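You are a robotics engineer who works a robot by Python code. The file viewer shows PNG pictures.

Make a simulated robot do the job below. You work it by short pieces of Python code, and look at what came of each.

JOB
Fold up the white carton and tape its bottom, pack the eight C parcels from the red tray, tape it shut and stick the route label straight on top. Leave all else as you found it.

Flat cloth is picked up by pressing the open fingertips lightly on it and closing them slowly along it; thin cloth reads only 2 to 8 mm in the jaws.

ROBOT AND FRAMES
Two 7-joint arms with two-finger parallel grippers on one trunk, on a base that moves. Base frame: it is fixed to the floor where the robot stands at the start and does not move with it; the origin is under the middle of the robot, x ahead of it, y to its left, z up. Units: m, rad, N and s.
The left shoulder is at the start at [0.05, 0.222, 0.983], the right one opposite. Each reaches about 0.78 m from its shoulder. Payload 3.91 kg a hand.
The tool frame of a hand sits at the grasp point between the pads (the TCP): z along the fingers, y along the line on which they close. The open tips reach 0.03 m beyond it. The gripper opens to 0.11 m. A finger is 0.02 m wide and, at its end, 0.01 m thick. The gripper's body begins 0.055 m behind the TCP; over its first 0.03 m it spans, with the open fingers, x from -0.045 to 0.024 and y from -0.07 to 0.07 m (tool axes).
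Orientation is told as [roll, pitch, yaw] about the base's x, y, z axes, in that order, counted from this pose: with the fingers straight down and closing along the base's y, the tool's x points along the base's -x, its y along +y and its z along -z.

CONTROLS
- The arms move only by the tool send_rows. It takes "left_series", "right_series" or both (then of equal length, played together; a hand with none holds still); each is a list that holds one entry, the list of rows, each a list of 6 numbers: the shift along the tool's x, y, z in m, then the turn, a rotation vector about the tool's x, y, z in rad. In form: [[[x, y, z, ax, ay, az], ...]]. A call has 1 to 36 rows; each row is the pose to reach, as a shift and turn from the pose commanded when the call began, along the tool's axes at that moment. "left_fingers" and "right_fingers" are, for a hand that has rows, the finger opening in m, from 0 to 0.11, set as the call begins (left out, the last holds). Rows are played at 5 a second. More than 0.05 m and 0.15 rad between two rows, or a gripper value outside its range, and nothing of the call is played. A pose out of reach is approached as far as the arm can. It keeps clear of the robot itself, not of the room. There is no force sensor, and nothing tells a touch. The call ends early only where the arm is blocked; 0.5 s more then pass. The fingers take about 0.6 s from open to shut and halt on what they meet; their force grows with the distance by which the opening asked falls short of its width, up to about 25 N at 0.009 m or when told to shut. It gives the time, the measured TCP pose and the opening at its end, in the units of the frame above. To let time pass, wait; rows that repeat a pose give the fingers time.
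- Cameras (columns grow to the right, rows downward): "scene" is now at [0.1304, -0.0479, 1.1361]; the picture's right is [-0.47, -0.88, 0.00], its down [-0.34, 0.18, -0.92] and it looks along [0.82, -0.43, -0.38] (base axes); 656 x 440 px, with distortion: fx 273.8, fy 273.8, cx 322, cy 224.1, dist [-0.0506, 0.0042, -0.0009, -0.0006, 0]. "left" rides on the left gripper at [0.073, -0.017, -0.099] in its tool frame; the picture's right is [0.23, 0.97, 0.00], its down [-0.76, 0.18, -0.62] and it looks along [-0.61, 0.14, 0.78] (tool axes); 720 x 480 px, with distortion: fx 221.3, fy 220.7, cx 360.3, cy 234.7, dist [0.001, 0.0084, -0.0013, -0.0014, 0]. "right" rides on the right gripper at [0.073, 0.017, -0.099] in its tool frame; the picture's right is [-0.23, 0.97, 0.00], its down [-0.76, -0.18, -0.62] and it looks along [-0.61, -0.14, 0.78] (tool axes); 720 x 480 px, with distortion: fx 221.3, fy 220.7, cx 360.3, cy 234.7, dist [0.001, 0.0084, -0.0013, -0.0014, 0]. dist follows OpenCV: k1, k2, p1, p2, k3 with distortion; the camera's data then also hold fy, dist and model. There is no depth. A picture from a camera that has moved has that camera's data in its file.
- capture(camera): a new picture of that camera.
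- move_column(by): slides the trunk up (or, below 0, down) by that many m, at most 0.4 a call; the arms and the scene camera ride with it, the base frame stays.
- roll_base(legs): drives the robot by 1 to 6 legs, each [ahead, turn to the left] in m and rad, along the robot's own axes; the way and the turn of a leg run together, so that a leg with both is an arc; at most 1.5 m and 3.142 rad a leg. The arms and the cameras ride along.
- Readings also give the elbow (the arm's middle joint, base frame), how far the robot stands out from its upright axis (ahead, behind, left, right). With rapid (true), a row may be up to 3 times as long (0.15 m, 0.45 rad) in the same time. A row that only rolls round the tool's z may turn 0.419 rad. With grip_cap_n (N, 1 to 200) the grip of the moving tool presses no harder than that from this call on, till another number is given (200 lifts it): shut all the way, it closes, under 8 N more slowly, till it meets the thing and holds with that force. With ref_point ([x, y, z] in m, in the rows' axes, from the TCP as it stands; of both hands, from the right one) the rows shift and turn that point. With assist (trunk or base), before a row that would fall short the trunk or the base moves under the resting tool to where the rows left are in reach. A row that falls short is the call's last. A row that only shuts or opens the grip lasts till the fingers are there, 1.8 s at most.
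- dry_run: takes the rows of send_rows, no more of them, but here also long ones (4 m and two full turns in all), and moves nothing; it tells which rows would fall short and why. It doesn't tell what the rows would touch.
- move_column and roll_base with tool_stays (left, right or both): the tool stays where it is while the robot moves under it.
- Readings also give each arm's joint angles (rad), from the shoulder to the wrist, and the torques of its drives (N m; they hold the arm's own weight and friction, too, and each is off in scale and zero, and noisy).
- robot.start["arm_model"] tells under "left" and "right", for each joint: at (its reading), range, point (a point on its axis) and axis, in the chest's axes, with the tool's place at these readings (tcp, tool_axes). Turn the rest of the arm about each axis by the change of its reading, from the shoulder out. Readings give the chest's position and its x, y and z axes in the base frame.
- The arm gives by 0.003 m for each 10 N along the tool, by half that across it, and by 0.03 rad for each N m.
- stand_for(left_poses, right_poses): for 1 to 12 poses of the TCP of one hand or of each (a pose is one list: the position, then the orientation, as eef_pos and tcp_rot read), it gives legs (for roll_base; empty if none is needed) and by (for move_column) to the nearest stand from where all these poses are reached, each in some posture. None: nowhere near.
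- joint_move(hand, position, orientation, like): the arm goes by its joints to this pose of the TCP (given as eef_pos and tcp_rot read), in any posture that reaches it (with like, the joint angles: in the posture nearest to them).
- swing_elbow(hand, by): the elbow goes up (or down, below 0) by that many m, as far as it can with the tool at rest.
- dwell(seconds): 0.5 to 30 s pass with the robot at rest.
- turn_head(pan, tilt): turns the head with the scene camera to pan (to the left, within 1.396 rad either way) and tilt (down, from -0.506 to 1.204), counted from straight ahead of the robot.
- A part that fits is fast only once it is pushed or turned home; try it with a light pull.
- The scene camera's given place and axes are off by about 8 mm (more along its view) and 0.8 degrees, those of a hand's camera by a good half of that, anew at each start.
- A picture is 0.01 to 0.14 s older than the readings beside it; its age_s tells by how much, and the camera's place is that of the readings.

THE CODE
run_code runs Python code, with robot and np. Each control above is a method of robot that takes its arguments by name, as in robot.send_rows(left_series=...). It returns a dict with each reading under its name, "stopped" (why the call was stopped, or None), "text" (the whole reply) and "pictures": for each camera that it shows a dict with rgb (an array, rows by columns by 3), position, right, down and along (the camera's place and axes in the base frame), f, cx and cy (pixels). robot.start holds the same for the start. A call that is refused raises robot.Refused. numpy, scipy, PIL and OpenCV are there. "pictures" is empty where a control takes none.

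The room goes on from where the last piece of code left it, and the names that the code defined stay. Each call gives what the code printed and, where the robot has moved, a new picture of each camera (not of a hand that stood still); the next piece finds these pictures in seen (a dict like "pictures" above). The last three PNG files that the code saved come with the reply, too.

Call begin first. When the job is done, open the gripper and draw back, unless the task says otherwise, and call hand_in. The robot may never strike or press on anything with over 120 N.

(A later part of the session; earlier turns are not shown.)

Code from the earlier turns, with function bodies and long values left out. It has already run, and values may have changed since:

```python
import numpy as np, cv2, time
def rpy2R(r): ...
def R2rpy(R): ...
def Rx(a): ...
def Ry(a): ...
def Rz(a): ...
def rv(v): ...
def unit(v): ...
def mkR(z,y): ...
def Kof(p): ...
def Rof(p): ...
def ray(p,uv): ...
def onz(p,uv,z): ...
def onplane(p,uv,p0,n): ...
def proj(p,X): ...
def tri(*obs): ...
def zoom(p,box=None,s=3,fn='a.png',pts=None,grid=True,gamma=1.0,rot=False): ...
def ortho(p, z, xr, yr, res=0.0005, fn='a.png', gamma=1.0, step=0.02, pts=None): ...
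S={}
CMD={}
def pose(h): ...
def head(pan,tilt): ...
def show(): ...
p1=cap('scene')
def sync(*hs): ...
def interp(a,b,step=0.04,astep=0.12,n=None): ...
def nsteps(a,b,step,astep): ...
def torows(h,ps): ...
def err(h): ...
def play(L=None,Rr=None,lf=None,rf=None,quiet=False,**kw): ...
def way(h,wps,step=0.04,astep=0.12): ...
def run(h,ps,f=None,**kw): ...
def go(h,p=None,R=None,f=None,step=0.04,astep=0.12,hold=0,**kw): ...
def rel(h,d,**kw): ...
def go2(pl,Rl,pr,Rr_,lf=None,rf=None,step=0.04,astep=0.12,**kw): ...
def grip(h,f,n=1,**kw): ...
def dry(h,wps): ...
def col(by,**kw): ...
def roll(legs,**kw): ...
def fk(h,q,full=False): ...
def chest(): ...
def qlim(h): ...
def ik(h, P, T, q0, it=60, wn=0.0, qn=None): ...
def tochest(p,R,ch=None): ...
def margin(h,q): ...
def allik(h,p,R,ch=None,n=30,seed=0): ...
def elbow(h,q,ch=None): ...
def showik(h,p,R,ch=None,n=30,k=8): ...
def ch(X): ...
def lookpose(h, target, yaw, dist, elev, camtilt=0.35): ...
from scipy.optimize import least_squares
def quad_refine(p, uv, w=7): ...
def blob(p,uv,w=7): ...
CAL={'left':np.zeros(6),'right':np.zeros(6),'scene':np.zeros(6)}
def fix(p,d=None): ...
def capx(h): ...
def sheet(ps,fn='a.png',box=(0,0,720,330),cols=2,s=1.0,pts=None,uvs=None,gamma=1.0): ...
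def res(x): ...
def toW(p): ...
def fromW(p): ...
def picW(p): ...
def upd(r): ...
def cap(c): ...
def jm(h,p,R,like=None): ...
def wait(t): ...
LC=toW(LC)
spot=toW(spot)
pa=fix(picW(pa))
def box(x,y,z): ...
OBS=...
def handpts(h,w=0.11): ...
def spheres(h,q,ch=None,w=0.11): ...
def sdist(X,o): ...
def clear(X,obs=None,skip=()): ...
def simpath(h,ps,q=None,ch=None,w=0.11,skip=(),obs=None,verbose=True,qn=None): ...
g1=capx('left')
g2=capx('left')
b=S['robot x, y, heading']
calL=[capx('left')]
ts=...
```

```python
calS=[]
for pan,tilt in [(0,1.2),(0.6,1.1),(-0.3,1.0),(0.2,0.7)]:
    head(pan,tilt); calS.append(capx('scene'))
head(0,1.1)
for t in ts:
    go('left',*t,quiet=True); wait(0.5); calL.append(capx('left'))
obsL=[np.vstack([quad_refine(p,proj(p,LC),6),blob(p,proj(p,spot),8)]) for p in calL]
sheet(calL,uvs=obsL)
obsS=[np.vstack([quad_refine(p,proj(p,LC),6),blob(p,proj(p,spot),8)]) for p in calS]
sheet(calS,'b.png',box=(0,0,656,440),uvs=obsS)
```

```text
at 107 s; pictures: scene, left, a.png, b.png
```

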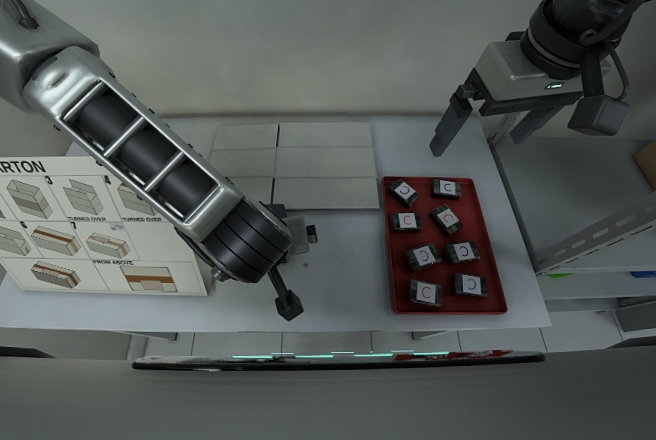

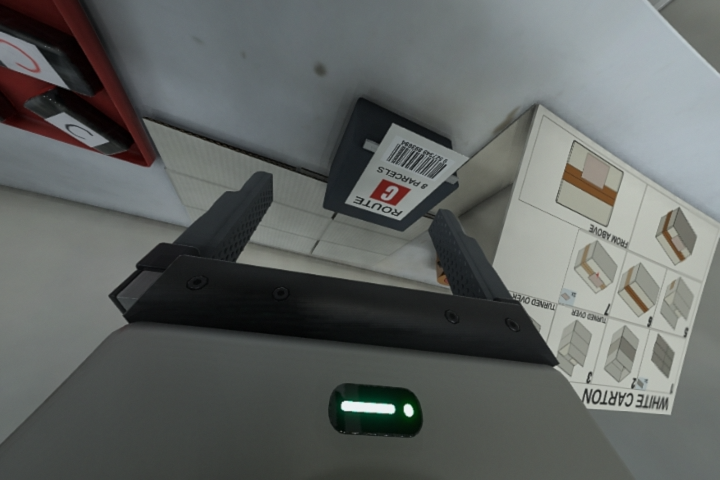

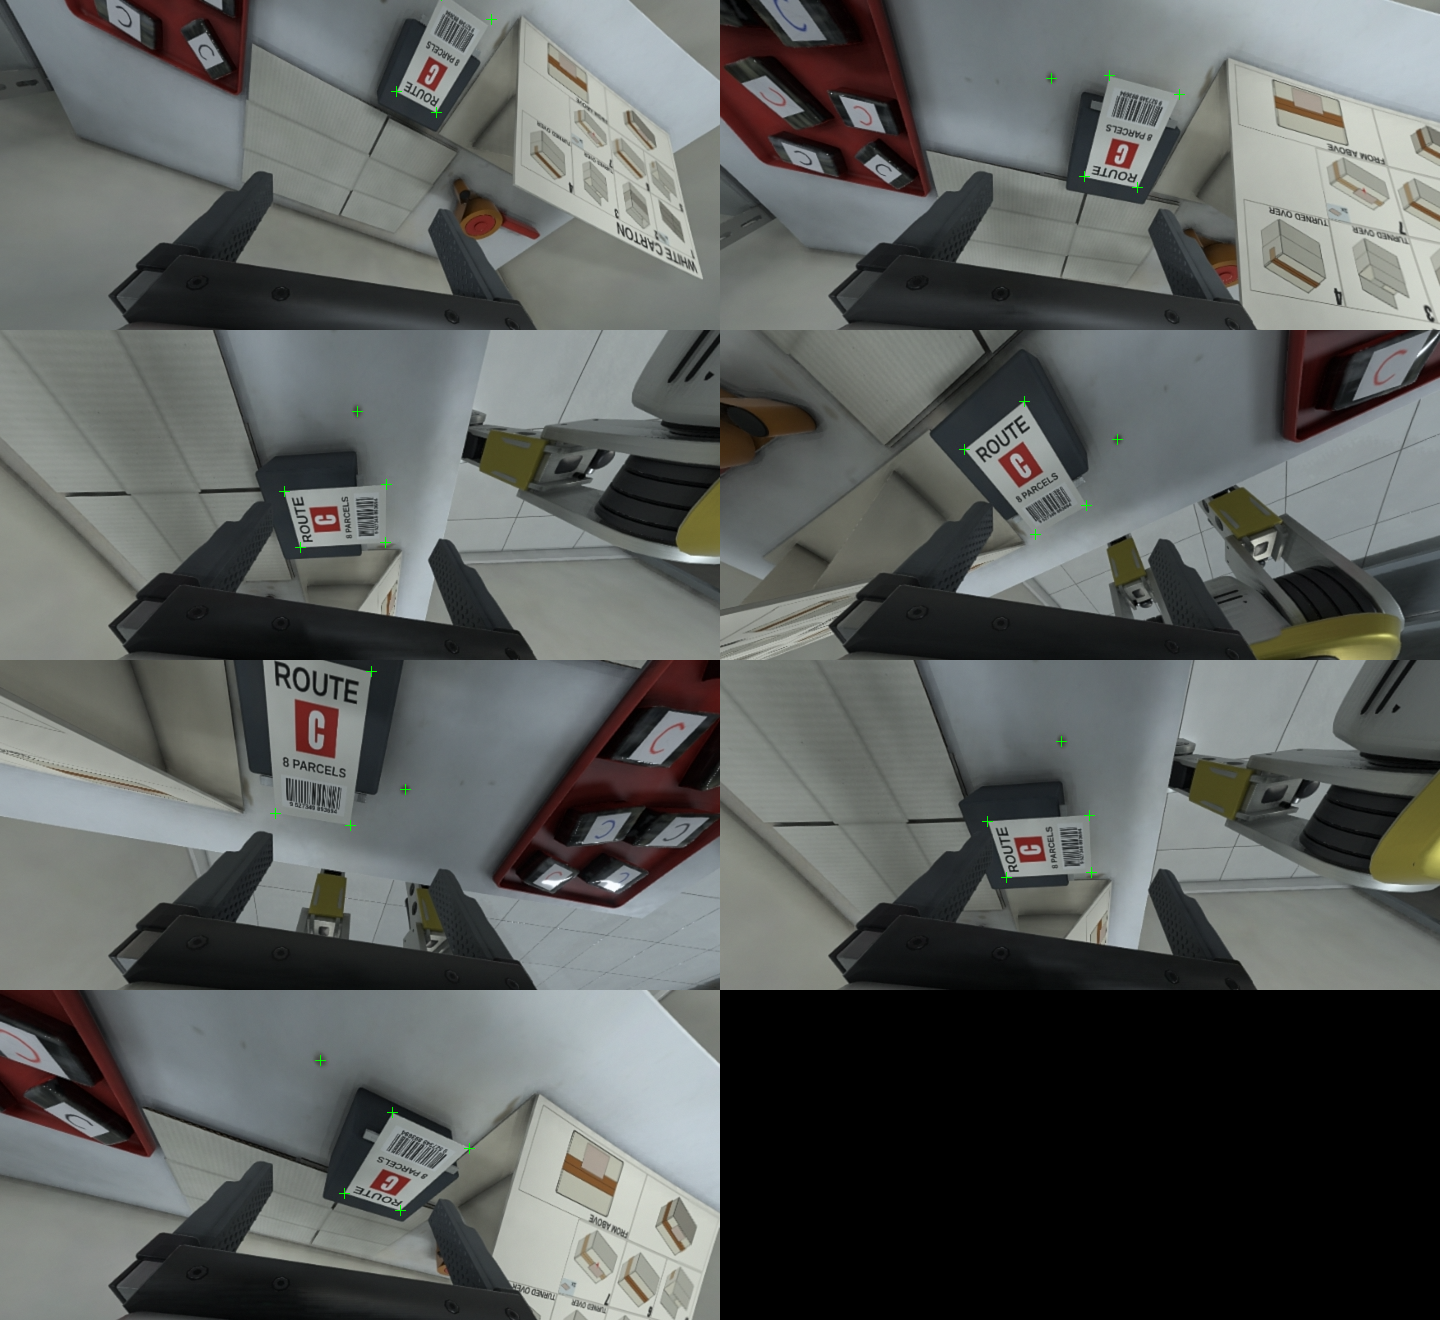

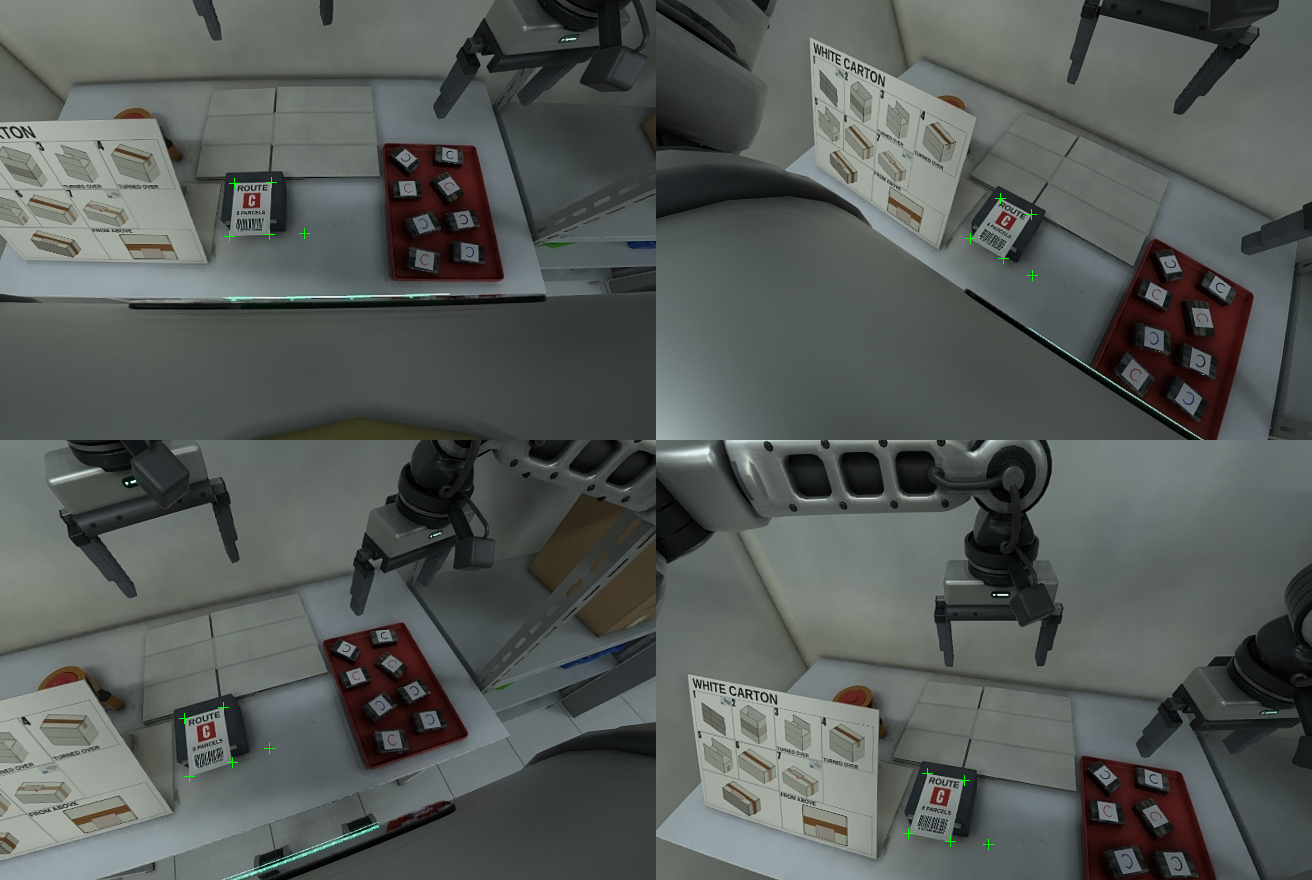

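```python
obsL[0][2]=np.nan; obsL[0][3]=np.nan; obsL[4][0]=np.nan
X0=np.vstack([LC,spot])
def res(x):
    d=x[:6]; X=X0+x[6:9]; r=[]
    for p,o in zip(calL,obsL): r.append(np.nan_to_num(proj(fix(p,d),X)-o).ravel())
    r.append(d[:3]/0.004*0.5); r.append(d[3:]/0.008*0.5)
    return np.concatenate(r)
so=least_squares(res,np.zeros(9),loss='soft_l1',x_scale=0.001); print(np.sqrt(np.mean(res(np.zeros(9))**2)),np.sqrt(np.mean(so.fun**2)),so.x)
print(np.round(so.fun[:70].reshape(7,10),1))
CAL['left']=so.x[:6]
calL=[fix(p) for p in calL]; g1=fix(g1); g2=fix(g2); pa=fix(pa)
zoom(calS[0],(0,60,560,300),3,'a.png'); zoom(calL[1],(0,0,720,300),2.4,'b.png');zoom(calL[0],(0,0,720,300),2.4,'c.png')
```

```text
2.2731645666835907 0.49633489407794024 [ 0.0026  0.0036 -0.0054  0.0015 -0.0046  0.0041  0.0018  0.0004  0.004 ]
[[ 0.4 -2.   0.  -1.7  0.   0.   0.   0.   0.   0. ]
 [ 0.5  0.2  0.   0.5  0.1  0.4  0.5 -0.3  0.4  1. ]
 [ 0.  -0.4 -0.2 -0.9  0.1 -0.9  0.1 -0.2 -0.  -0.1]
 [-0.2 -0.2 -0.1 -0.4 -0.1  0.1 -0.6 -0.1 -0.5  0.4]
 [ 0.   0.   0.4  1.1  0.3  0.2  0.1  0.2 -0.2  0.4]
 [-0.7  0.1 -1.  -0.1 -0.4 -0.3 -0.1  0.4 -0.7  0.4]
 [ 0.3  0.1  0.2 -0.2  0.  -0.2  0.1 -0.5  0.6  0.9]]
at 107 s; pictures: a.png, b.png, c.png
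```

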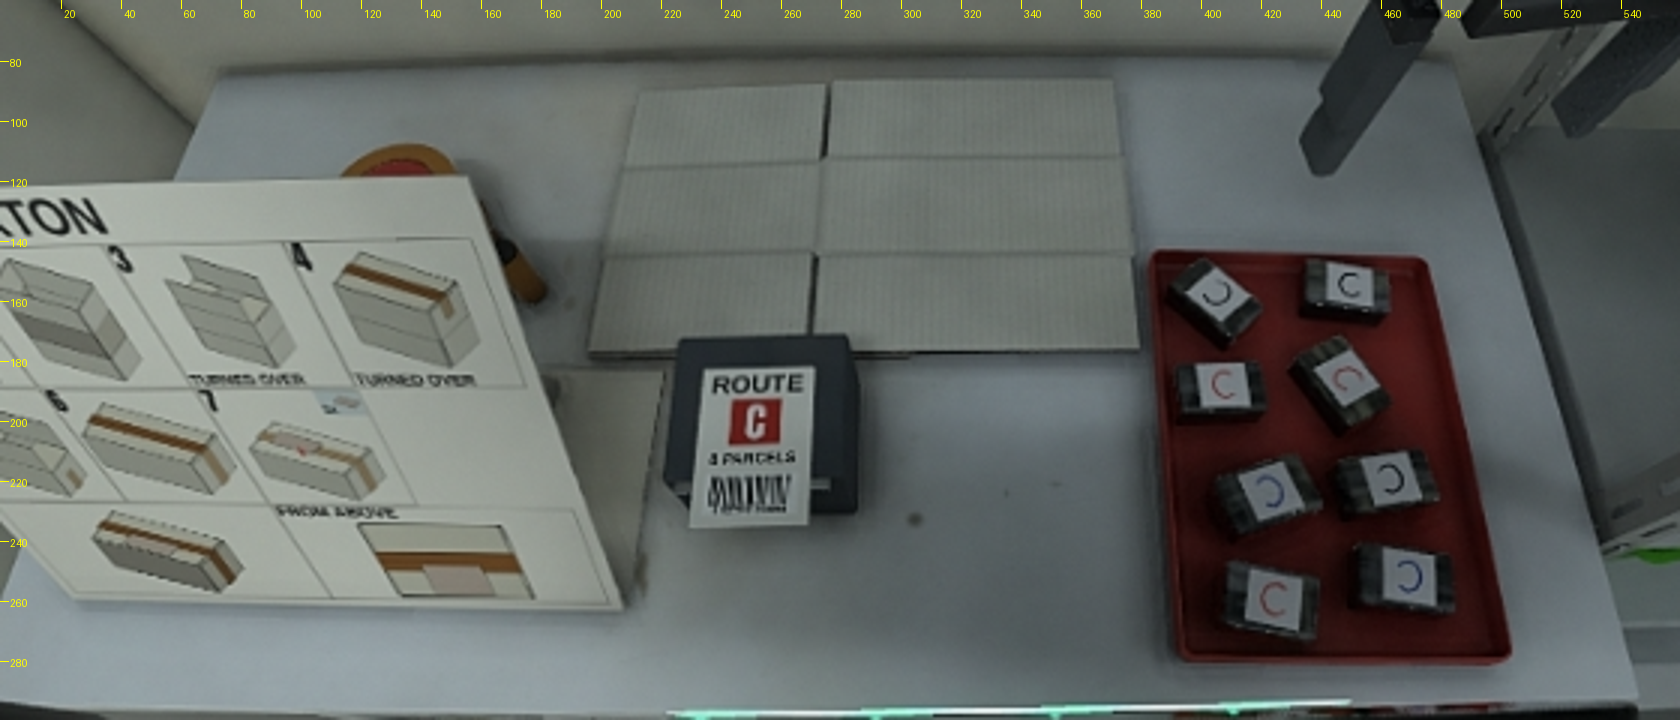

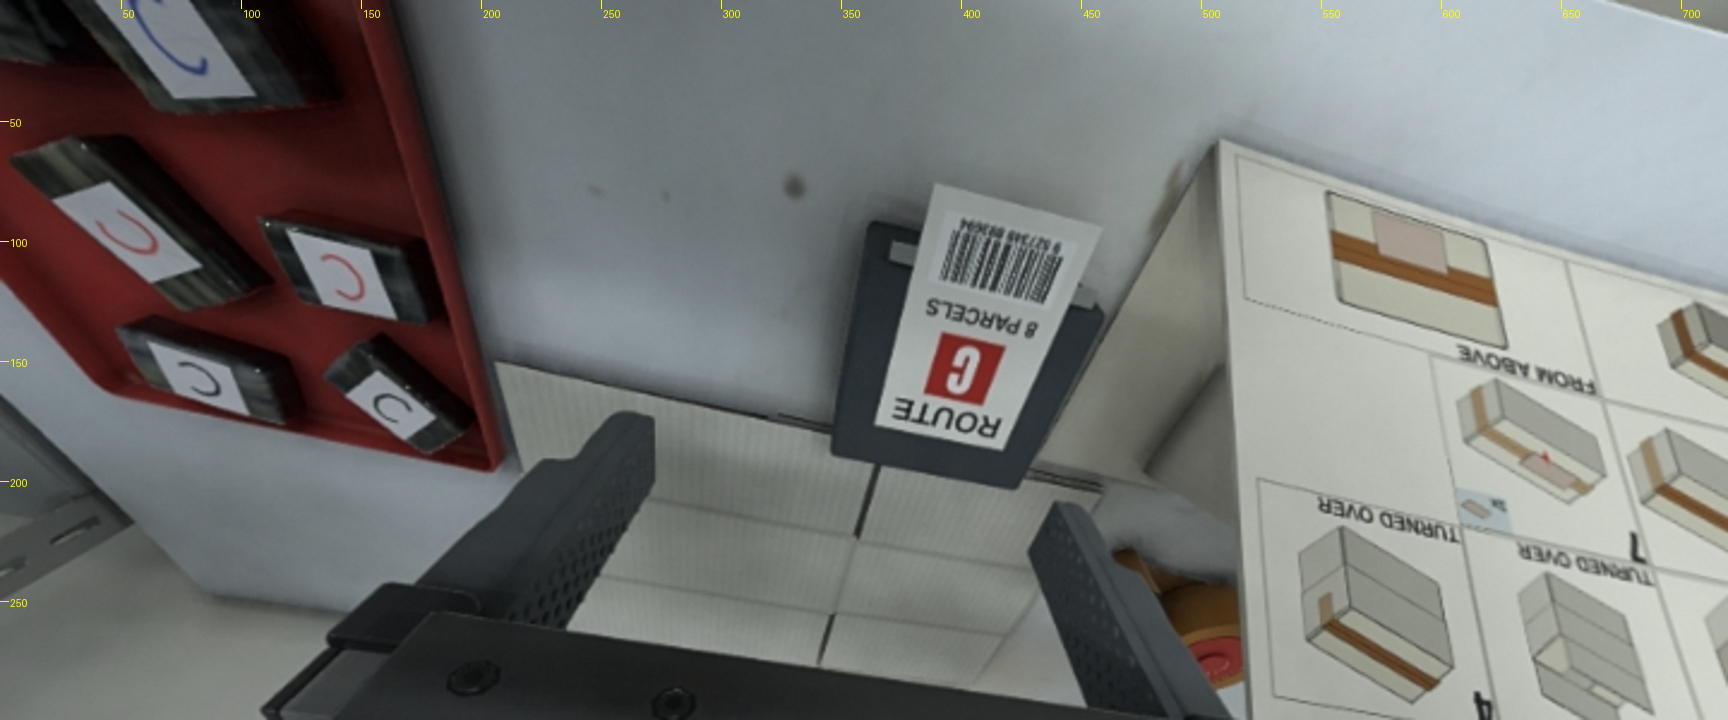

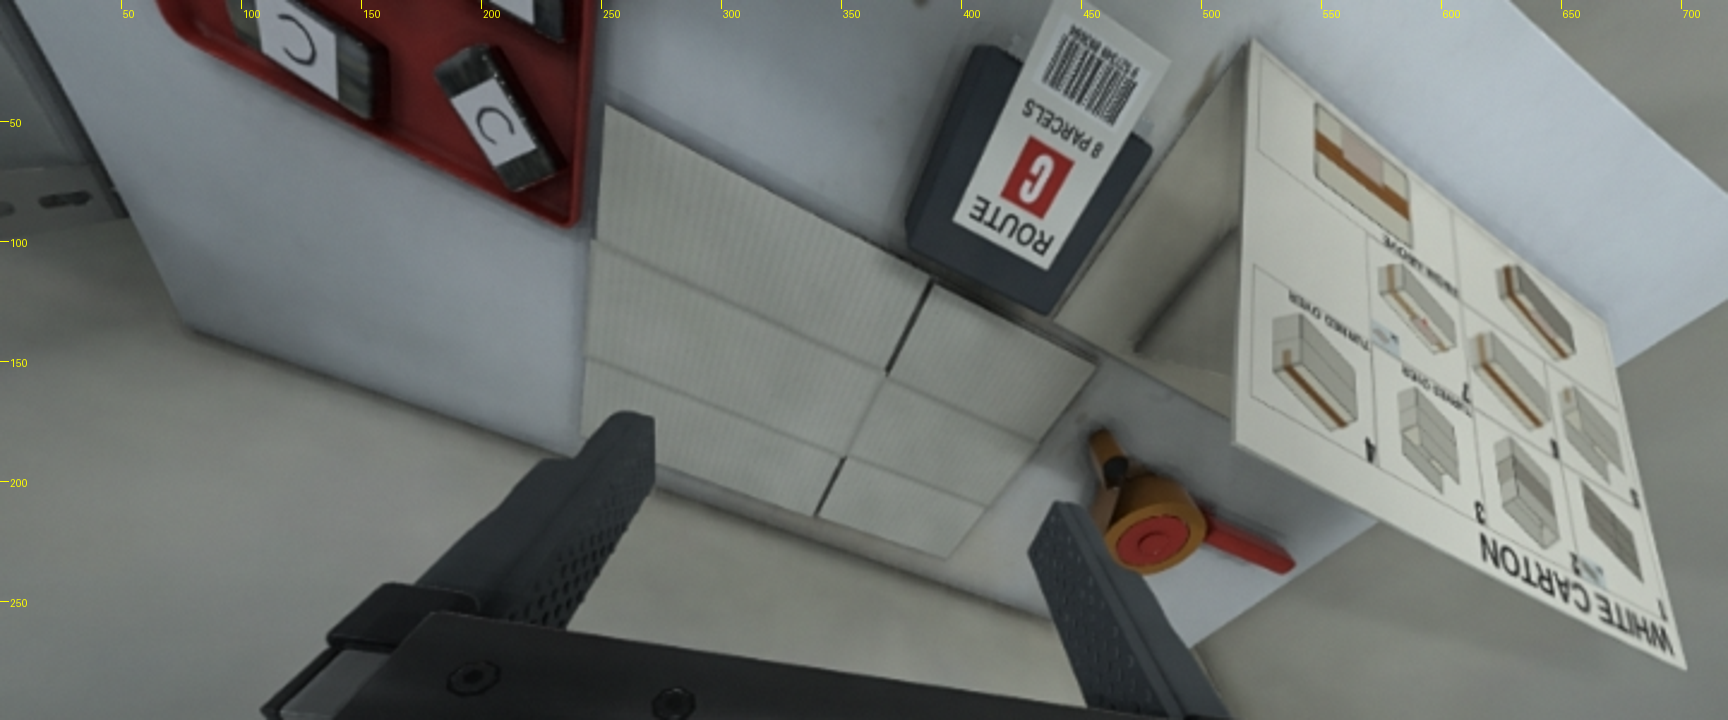

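```python
lib9=r'''
def jac(h):
    c,C=chest(); p,R,pts,ax=fk(h,S[h+'_joint angles'],True)
    return np.r_[C@np.cross(ax,p-pts).T,C@ax.T]
def tq(h): return np.array(S[h+'_joint torques'])
def probe(h,d,n,stop=0.0015,hold=1):
    d=np.array(d,float); u=unit(d); e0=None; t0=None; out=[]
    for i in range(n):
        ok=go(h,CMD[h][0]+d,None,hold=hold,quiet=True)
        e=err(h)[0]
        if e0 is None: e0=e; t0=tq(h)
        F=-np.linalg.lstsq(jac(h)[:3].T,tq(h)-t0,rcond=None)[0]
        lag=-(e-e0)@u
        print(i,'cmd',CMD[h][0],'meas',pose(h)[0],'lag mm %.1f'%(lag*1000),'F',np.round(F,1))
        if lag>stop or not ok: break
'''
open('lib9.py','w').write(lib9); exec(lib9)
go('left',[0.17,-0.05,0.2],rpy2R([0,0,0.2]),f=0.0)
t=[([0.20,-0.06,0.045],rpy2R([0,0,0.2]))]
simpath('left',way('left',t),w=0,skip=('table',))
go('left',*t[0],step=0.025,hold=2)
probe('left',[0,0,-0.0015],16)
rel('left',[0,0,0.03])
```

```text
left at [ 0.1687 -0.05    0.1996] rpy [ 0.002 -0.002  0.202] err mm [-1.3  0.  -0.4] rot [ 0.002 -0.002  0.002] w 0.0001
left n 4 ikerr 0.000 margin 0.43 clear (0.043, 'disp', 3) q [ 1.33  0.03 -2.12  1.44 -1.78  1.   -1.4 ]
left at [ 0.1987 -0.0607  0.0426] rpy [ 0.002 -0.004  0.202] err mm [-1.3 -0.7 -2.4] rot [ 0.003 -0.004  0.002] w 0.0001
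0 cmd [ 0.2    -0.06    0.0435] meas [ 0.1999 -0.0596  0.0418] lag mm 0.0 F [-0. -0. -0.]
1 cmd [ 0.2   -0.06   0.042] meas [ 0.1991 -0.0595  0.0407] lag mm 0.4 F [-0.2 -0.   0.4]
2 cmd [ 0.2    -0.06    0.0405] meas [ 0.2008 -0.0616  0.0394] lag mm 0.6 F [-0.1 -0.2 -0.1]
3 cmd [ 0.2   -0.06   0.039] meas [ 0.1992 -0.0599  0.039 ] lag mm 1.7 F [-0.2 -1.4 -0.8]
left at [ 0.1991 -0.0591  0.0677] rpy [ 0.    -0.006  0.201] err mm [-0.9  0.9 -1.3] rot [ 0.001 -0.006  0.001] w 0.0001
at 113 s; pictures: scene, left
```

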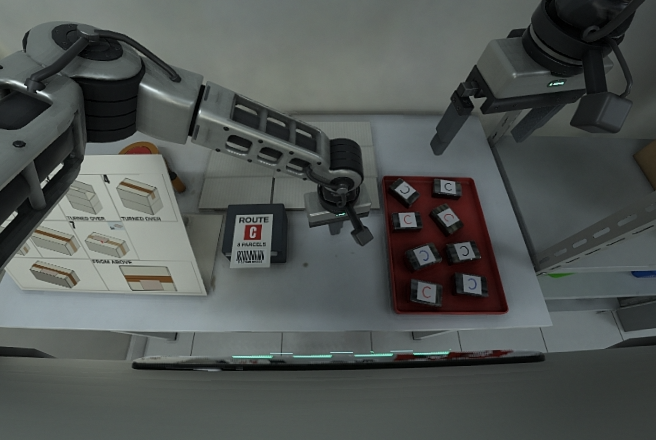

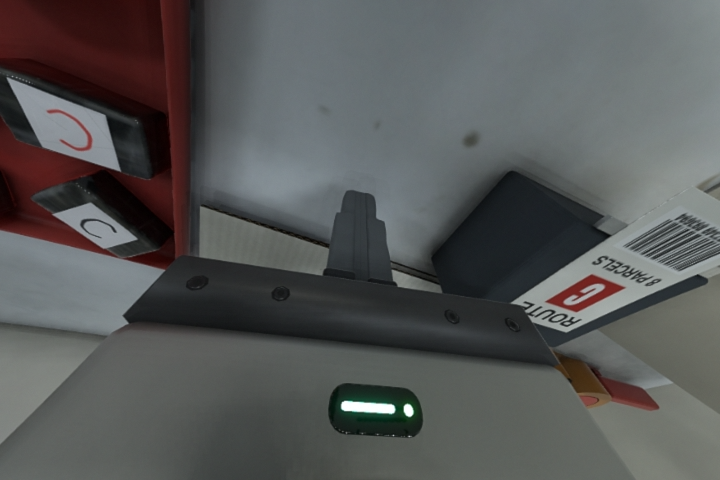

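```python
lib9=r'''
def jac(h):
    c,C=chest(); p,R,pts,ax=fk(h,S[h+'_joint angles'],True)
    return np.r_[C@np.cross(ax,p-pts).T,C@ax.T]
def tq(h): return np.array(S[h+'_joint torques'])
def force(h,t0): return -np.linalg.lstsq(jac(h)[:3].T,tq(h)-t0,rcond=None)[0]
def probe(h,d,n,fstop=6,stop=0.004,hold=1):
    d=np.array(d,float); u=unit(d); e0=None; t0=None; out=[]
    for i in range(n):
        ok=go(h,CMD[h][0]+d,None,hold=hold,quiet=True)
        e=err(h)[0]
        if e0 is None: e0=e; t0=tq(h)
        F=force(h,t0)
        lag=-(e-e0)@u
        print(i,'cmd',CMD[h][0],'meas',pose(h)[0],'lag mm %.1f'%(lag*1000),'F',np.round(F,1))
        if lag>stop or -F@u>fstop or not ok: break
'''
open('lib9.py','w').write(lib9); exec(lib9)
go('left',[0.2,-0.06,0.042],None,step=0.015,hold=2)
probe('left',[0,0,-0.0015],14,fstop=8)
rel('left',[0,0,0.03])
```

```text
left at [ 0.1997 -0.0609  0.0417] rpy [ 0.    -0.005  0.201] err mm [-0.3 -0.9 -0.3] rot [ 0.001 -0.005  0.001] w 0.0001
0 cmd [ 0.2    -0.06    0.0405] meas [ 0.199  -0.0605  0.041 ] lag mm 0.0 F [-0. -0. -0.]
1 cmd [ 0.2   -0.06   0.039] meas [ 0.1995 -0.0604  0.0388] lag mm -0.7 F [-0.3 -0.1  0.4]
2 cmd [ 0.2    -0.06    0.0375] meas [ 0.1999 -0.0598  0.0363] lag mm -1.7 F [-0.1 -0.6 -0.7]
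3 cmd [ 0.2   -0.06   0.036] meas [ 0.1997 -0.0599  0.0351] lag mm -1.4 F [-0.3  0.2  0.9]
4 cmd [ 0.2    -0.06    0.0345] meas [ 0.1998 -0.0605  0.0336] lag mm -1.4 F [ 0.2 -0.2 -0.1]
5 cmd [ 0.2   -0.06   0.033] meas [ 0.1997 -0.0603  0.0309] lag mm -2.6 F [ 0.1 -0.2  0.1]
6 cmd [ 0.2    -0.06    0.0315] meas [ 0.2004 -0.0604  0.0303] lag mm -1.7 F [-0.1  0.2  0.5]
7 cmd [ 0.2  -0.06  0.03] meas [ 0.2005 -0.0601  0.0299] lag mm -0.6 F [-0.1 -0.1  0. ]
8 cmd [ 0.2    -0.06    0.0285] meas [ 0.1999 -0.0604  0.0274] lag mm -1.6 F [ 0.3 -0.7 -0.6]
9 cmd [ 0.2   -0.06   0.027] meas [ 0.1999 -0.0604  0.0272] lag mm -0.3 F [-0.3  0.3  3.5]
10 cmd [ 0.2    -0.06    0.0255] meas [ 0.1999 -0.0604  0.0272] lag mm 1.2 F [-0.5  1.1  6.4]
11 cmd [ 0.2   -0.06   0.024] meas [ 0.2    -0.0604  0.0272] lag mm 2.7 F [-0.7  0.6  7.2]
12 cmd [ 0.2    -0.06    0.0225] meas [ 0.2    -0.0604  0.0272] lag mm 4.2 F [-1.1  2.1 12.7]
left at [ 0.198  -0.0602  0.0513] rpy [ 0.    -0.003  0.203] err mm [-2.  -0.2 -1.2] rot [ 0.001 -0.003  0.003] w 0.0001
at 122 s; pictures: scene, left
```

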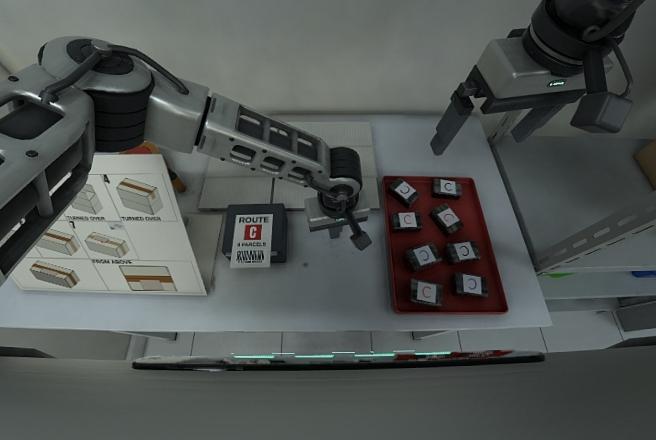

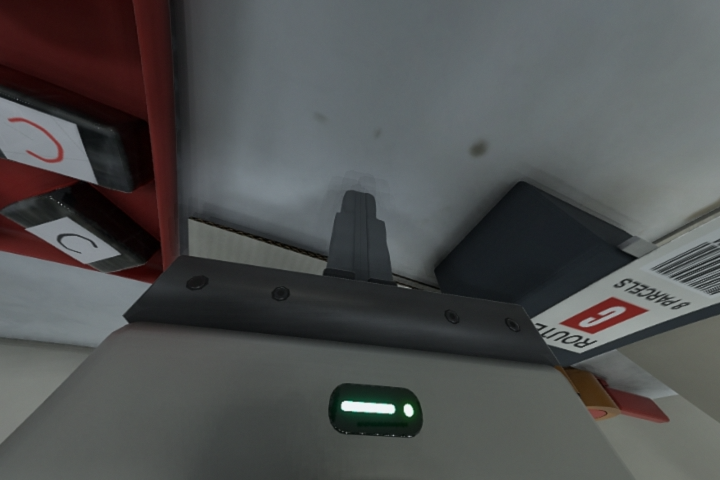

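```python
go('left',[0.2,-0.02,0.2],None,f=0.11)
def padpose(h,tip,lean,pitch,w=0.11,TIP=0.028):
    sg=1 if h=='left' else -1
    R=rpy2R([-sg*lean,-pitch,0])
    return np.array(tip)-R@np.array([0,sg*w/2,TIP]),R
PL=padpose('left',[0.41,0.27,0.003],0.2,0.15); PR=padpose('right',[0.41,-0.185,0.003],0.2,0.15)
print(PL[0],PL[1][:,2],PR[0],PR[1][:,2])
c,C=chest()
for dz in (0,-0.06,-0.12):
  for dx in (0,0.03):
    ch=(c+[dx,0,dz],C); print('dz',dz,'dx',dx)
    for h,P in(('left',PL),('right',PR)):
        o=allik(h,*P,ch,n=16)
        o=[q for q in o if q[5]>0]
        for q in o[:3]: print(' ',h,np.round(q,2),'m %.2f'%margin(h,q).min(),clear(spheres(h,q,ch),skip=('table','gun')))
```

```text
left at [ 0.2011 -0.0205  0.1991] rpy [-0.002  0.004  0.201] err mm [ 1.1 -0.5 -0.9] rot [-0.003  0.004  0.001] w 0.1094
[0.4043 0.2217 0.0409] [ 0.1465 -0.1987 -0.9691] [ 0.4043 -0.1367  0.0409] [ 0.1465  0.1987 -0.9691]
dz 0 dx 0
  left [ 1.12  0.52 -1.62  0.8  -1.49  0.9  -2.95] m 0.05 (0.0, 'card')
  left [ 0.7   0.13  0.03  0.8  -2.84  1.38  2.99] m 0.02 (-0.042, 'card')
  left [ 0.86  0.45 -0.92  0.8  -2.04  1.14 -3.  ] m 0.00 (-0.03, 'card')
  right [ 1.11  0.24 -1.62  0.79 -1.7   0.92 -2.6 ] m 0.41 (0.033, 'tray')
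  right [ 0.95  0.21 -1.17  0.79 -2.06  1.08 -2.66] m 0.34 (0.033, 'tray')
  right [ 0.75  0.03 -0.49  0.79 -2.64  1.27 -2.87] m 0.14 (0.033, 'tray')
dz 0 dx 0.03
  left [ 1.1   0.64 -1.63  1.03 -1.59  0.87 -2.8 ] m 0.20 (0.005, 'card')
  left [ 0.79  0.57 -0.98  1.03 -2.01  1.13 -2.87] m 0.13 (-0.032, 'card')
  left [ 0.56  0.12  0.07  1.03 -2.86  1.48  3.  ] m 0.00 (-0.045, 'card')
  right [ 1.05  0.35 -1.53  1.03 -1.88  0.96 -2.45] m 0.56 (0.033, 'tray')
  right [ 0.88  0.31 -1.17  1.03 -2.13  1.12 -2.53] m 0.47 (0.033, 'tray')
  right [ 0.62  0.09 -0.5   1.03 -2.66  1.35 -2.8 ] m 0.20 (0.033, 'tray')
dz -0.06 dx 0
  left [ 0.93  0.57 -0.99  1.02 -1.97  1.25 -2.87] m 0.14 (-0.044, 'card')
  left [ 0.77  0.42 -0.53  1.02 -2.32  1.43 -2.99] m 0.02 (-0.043, 'card')
  right [ 1.02  0.31 -1.21  1.01 -2.03  1.2  -2.53] m 0.47 (0.033, 'tray')
  right [ 0.73  0.03 -0.39  1.01 -2.71  1.49 -2.84] m 0.15 (0.033, 'tray')
dz -0.06 dx 0.03
  left [ 0.85  0.66 -0.97  1.22 -1.99  1.26 -2.77] m 0.23 (-0.045, 'card')
  left [ 0.65  0.48 -0.5   1.22 -2.32  1.47 -2.92] m 0.08 (-0.037, 'card')
  right [ 0.97  0.4  -1.2   1.21 -2.08  1.23 -2.43] m 0.58 (0.033, 'tray')
  right [ 0.62  0.06 -0.39  1.21 -2.73  1.57 -2.79] m 0.13 (0.033, 'tray')
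dz -0.12 dx 0
  left [ 0.99  0.63 -0.95  1.16 -1.96  1.38 -2.79] m 0.21 (-0.037, 'card')
  left [ 0.79  0.43 -0.44  1.16 -2.35  1.61 -2.94] m 0.06 (-0.038, 'card')
  right [ 1.12  0.38 -1.23  1.15 -1.96  1.31 -2.45] m 0.55 (0.033, 'tray')
  right [ 0.8   0.1  -0.47  1.15 -2.6   1.63 -2.73] m 0.26 (0.033, 'tray')
dz -0.12 dx 0.03
  left [ 0.92  0.72 -0.94  1.34 -1.96  1.39 -2.71] m 0.29 (-0.031, 'card')
  left [ 0.69  0.49 -0.42  1.34 -2.33  1.65 -2.87] m 0.13 (-0.047, 'card')
  right [ 1.07  0.45 -1.22  1.34 -2.    1.33 -2.35] m 0.65 (0.033, 'tray')
  right [ 0.71  0.14 -0.48  1.34 -2.6   1.7  -2.67] m 0.26 (0.033, 'tray')
at 124 s; pictures: scene, left
```

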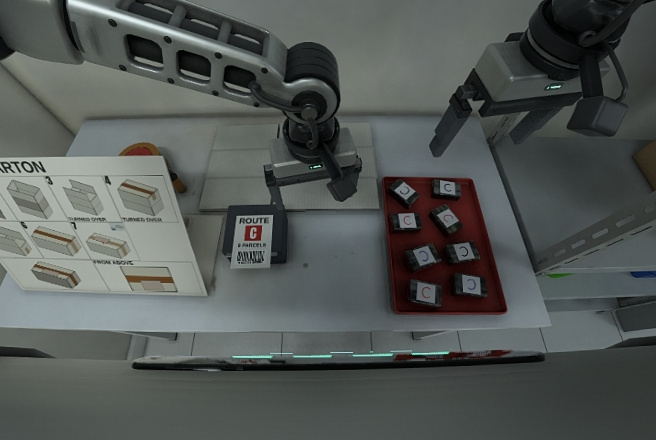

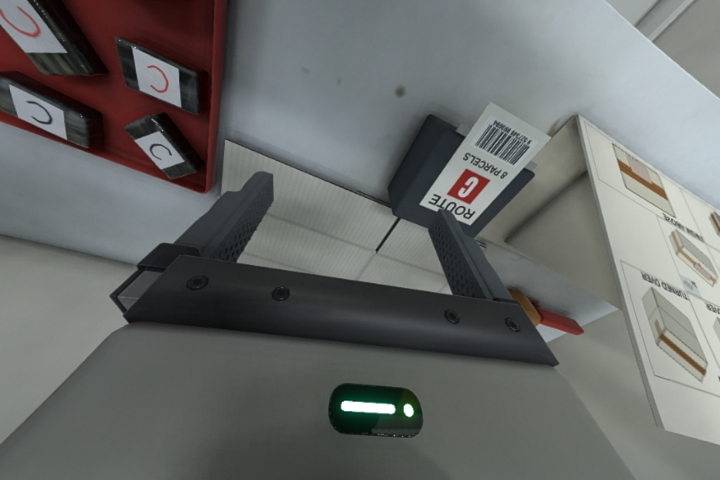

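```python
def ikq3(h,p,R,q3,ch=None,q0=None):
    P,T=tochest(p,R,ch); q=np.array(S[h+'_joint angles'] if q0 is None else q0,float); qn=q.copy()
    for k in range(3):
        qn=q.copy(); qn[2]=q3
        q,e=ik(h,P,T,q,it=25,wn=0.5,qn=qn)
    return ik(h,P,T,q)
for dx in (0,0.02):
  ch=(c+[dx,0,0],C)
  for lean,pitch in [(0.2,0.0),(0.1,0.0),(0.1,-0.1),(0.0,0.0),(-0.2,0.1)]:
    for q3 in(-1.7,-2.2):
      P=padpose('left',[0.415,0.27,0.003],lean,pitch)
      q,e=ikq3('left',*P,q3,ch)
      print(dx,lean,pitch,np.round(q,2),'e %.3f m %.2f'%(e,margin('left',q).min()),clear(spheres('left',q,ch),skip=('table','gun')),np.round(elbow('left',q,ch),2))
```

```text
0 0.2 0.0 [ 1.09  0.4  -1.45  0.59 -1.57  1.12 -3.  ] e 0.016 m 0.00 (0.006, 'card') [0.14 0.29 0.35]
0 0.2 0.0 [ 1.09  0.4  -1.45  0.59 -1.57  1.12 -3.  ] e 0.016 m 0.00 (0.006, 'card') [0.14 0.29 0.35]
0 0.1 0.0 [ 1.12  0.31 -1.55  0.48 -1.57  1.11 -3.  ] e 0.008 m 0.00 (0.009, 'card') [0.15 0.26 0.35]
0 0.1 0.0 [ 1.12  0.31 -1.55  0.48 -1.57  1.11 -3.  ] e 0.008 m 0.00 (0.009, 'card') [0.15 0.26 0.35]
0 0.1 -0.1 [ 1.13  0.28 -1.54  0.42 -1.57  1.2  -3.  ] e 0.024 m 0.00 (0.015, 'card') [0.15 0.25 0.35]
0 0.1 -0.1 [ 1.13  0.28 -1.54  0.42 -1.57  1.2  -3.  ] e 0.024 m 0.00 (0.015, 'card') [0.15 0.25 0.35]
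0 0.0 0.0 [ 1.13  0.21 -1.64  0.34 -1.57  1.11 -3.  ] e 0.003 m 0.00 (0.01, 'card') [0.15 0.23 0.35]
0 0.0 0.0 [ 1.13  0.21 -1.64  0.34 -1.56  1.11 -3.  ] e 0.003 m 0.00 (0.01, 'card') [0.15 0.23 0.35]
0 -0.2 0.1 [ 1.12  0.22 -1.75  0.52 -1.81  1.04 -2.68] e 0.000 m 0.33 (-0.003, 'card') [0.15 0.23 0.35]
0 -0.2 0.1 [ 1.22  0.19 -2.17  0.52 -1.42  0.93 -2.67] e 0.000 m 0.33 (0.009, 'card') [0.16 0.23 0.37]
0.02 0.2 0.0 [ 1.07  0.44 -1.44  0.65 -1.57  1.12 -3.  ] e 0.003 m 0.00 (0.01, 'card') [0.15 0.3  0.35]
0.02 0.2 0.0 [ 1.07  0.44 -1.44  0.65 -1.57  1.12 -3.  ] e 0.003 m 0.00 (0.01, 'card') [0.15 0.3  0.35]
0.02 0.1 0.0 [ 1.15  0.39 -1.7   0.63 -1.47  1.07 -2.93] e 0.000 m 0.07 (0.02, 'card') [0.16 0.28 0.36]
0.02 0.1 0.0 [ 1.27  0.36 -2.11  0.63 -1.08  0.95 -2.97] e 0.000 m 0.03 (0.034, 'card') [0.18 0.28 0.38]
0.02 0.1 -0.1 [ 1.12  0.31 -1.53  0.46 -1.57  1.21 -3.  ] e 0.009 m 0.00 (0.016, 'card') [0.17 0.26 0.35]
0.02 0.1 -0.1 [ 1.12  0.31 -1.53  0.46 -1.57  1.21 -3.  ] e 0.009 m 0.00 (0.016, 'card') [0.17 0.26 0.35]
0.02 0.0 0.0 [ 1.15  0.35 -1.72  0.62 -1.58  1.08 -2.84] e 0.000 m 0.16 (0.018, 'card') [0.17 0.27 0.36]
0.02 0.0 0.0 [ 1.27  0.31 -2.13  0.63 -1.19  0.96 -2.87] e 0.000 m 0.14 (0.033, 'card') [0.18 0.26 0.38]
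0.02 -0.2 0.1 [ 1.13  0.34 -1.76  0.76 -1.88  1.06 -2.53] e 0.000 m 0.47 (0.005, 'card') [0.17 0.27 0.35]
0.02 -0.2 0.1 [ 1.28  0.28 -2.19  0.76 -1.52  0.91 -2.51] e 0.000 m 0.38 (0.024, 'card') [0.18 0.25 0.38]
at 124 s; pictures: none, as the robot has not moved
```

```python
go('left',[0.16,0.10,0.33],rpy2R([0,-0.3,0.0]))
go('right',[0.16,-0.20,0.33],rpy2R([0,-0.3,0.0]))
show()
for h in('left','right'):
    q=np.array(S[h+'_joint angles']); q2=q.copy(); q2[4]+=np.pi; q2[5]*=-1; q2[6]+=np.pi; print(h,q2)
# wrist flip passes through the stretched wrist; look at the swept space
for h in('left','right'):
    q=np.array(S[h+'_joint angles']); q2=q.copy(); q2[4]+=np.pi; q2[5]*=-1; q2[6]+=np.pi
    c,C=chest()
    print(np.round([c+C@fk(h,q+(q2-q)*s)[0] for s in np.linspace(0,1,7)],2))
```

```text
left at [0.1587 0.1006 0.3305] rpy [-0.005 -0.304  0.001] err mm [-1.3  0.6  0.5] rot [-0.005 -0.004 -0.   ] w 0.1094
right at [ 0.1605 -0.2005  0.3307] rpy [ 0.005 -0.303 -0.006] err mm [ 0.5 -0.5  0.7] rot [ 0.005 -0.003 -0.005] w 0.11
left [0.1593 0.1009 0.3303] [-0.004 -0.302  0.003] w 0.1094 q [2.07, 0.768, -1.92, 2.454, -1.644, 1.325, -1.471] elb [0.0893 0.3787 0.5801]
right [ 0.1605 -0.2005  0.3307] [ 0.005 -0.303 -0.006] w 0.11 q [1.534, 0.941, -1.37, 2.491, -1.752, 1.679, -1.614] elb [ 0.0789 -0.4875  0.4748]
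base [-0.164  -0.0355  0.003 ] chest [-0.1645 -0.034   0.4786] travel [-0.47, 0.013] t 126.1
left [ 2.07    0.768  -1.92    2.454   1.4976 -1.325   1.6706]
right [ 1.534   0.941  -1.37    2.491   1.3896 -1.679   1.5276]
[[ 0.16  0.1   0.33]
 [ 0.07  0.02  0.34]
 [ 0.04 -0.05  0.41]
 [ 0.1  -0.08  0.46]
 [ 0.18 -0.06  0.45]
 [ 0.21  0.01  0.39]
 [ 0.16  0.1   0.33]]
[[ 0.16 -0.2   0.33]
 [ 0.07 -0.1   0.36]
 [ 0.04 -0.03  0.46]
 [ 0.1  -0.01  0.54]
 [ 0.2  -0.04  0.51]
 [ 0.23 -0.1   0.41]
 [ 0.16 -0.2   0.33]]
at 126 s; pictures: scene, right, left
```

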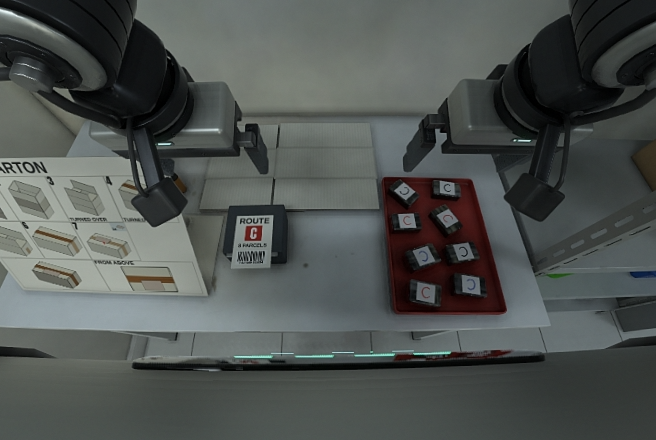

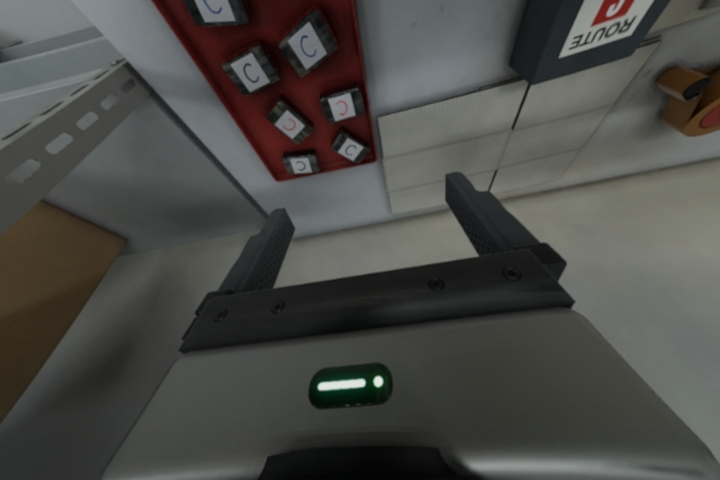

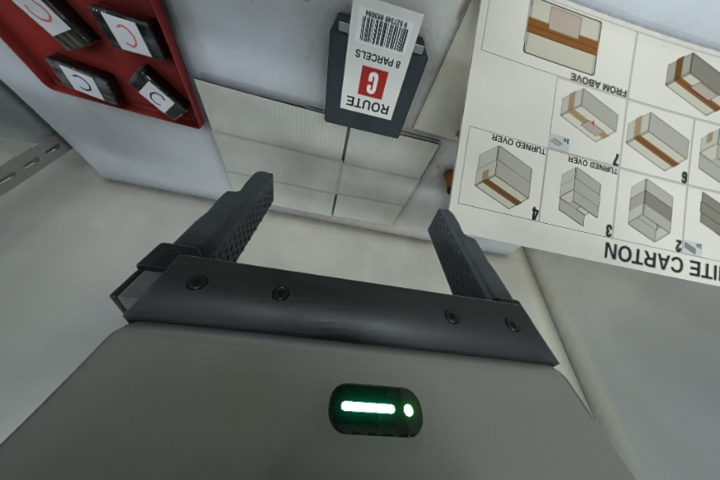

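```python
pr1=capx('right'); zoom(pr1,(0,0,300,260),5,'a.png'); zoom(calS[0],(460,60,656,280),6,'b.png')
def qpose(h,q):
    c,C=chest(); P,T=fk(h,q); return c+C@P,C@T
qa=np.array([1.45,0.45,-1.75,1.7,-1.6,0.3,-1.6]); 
for h in('left','right'):
    P=qpose(h,qa); print(h,P[0],P[1][:,2],elbow(h,qa),clear(spheres(h,qa)))
```

```text
left [ 0.303  -0.122   0.2849] [ 0.2247 -0.8425 -0.4897] [0.1588 0.3007 0.4418] (0.113, 'card')
right [0.3025 0.0561 0.2848] [ 0.2208  0.8431 -0.4904] [ 0.1604 -0.3672  0.4419] (0.103, 'shelf')
at 126 s; pictures: a.png, b.png
```

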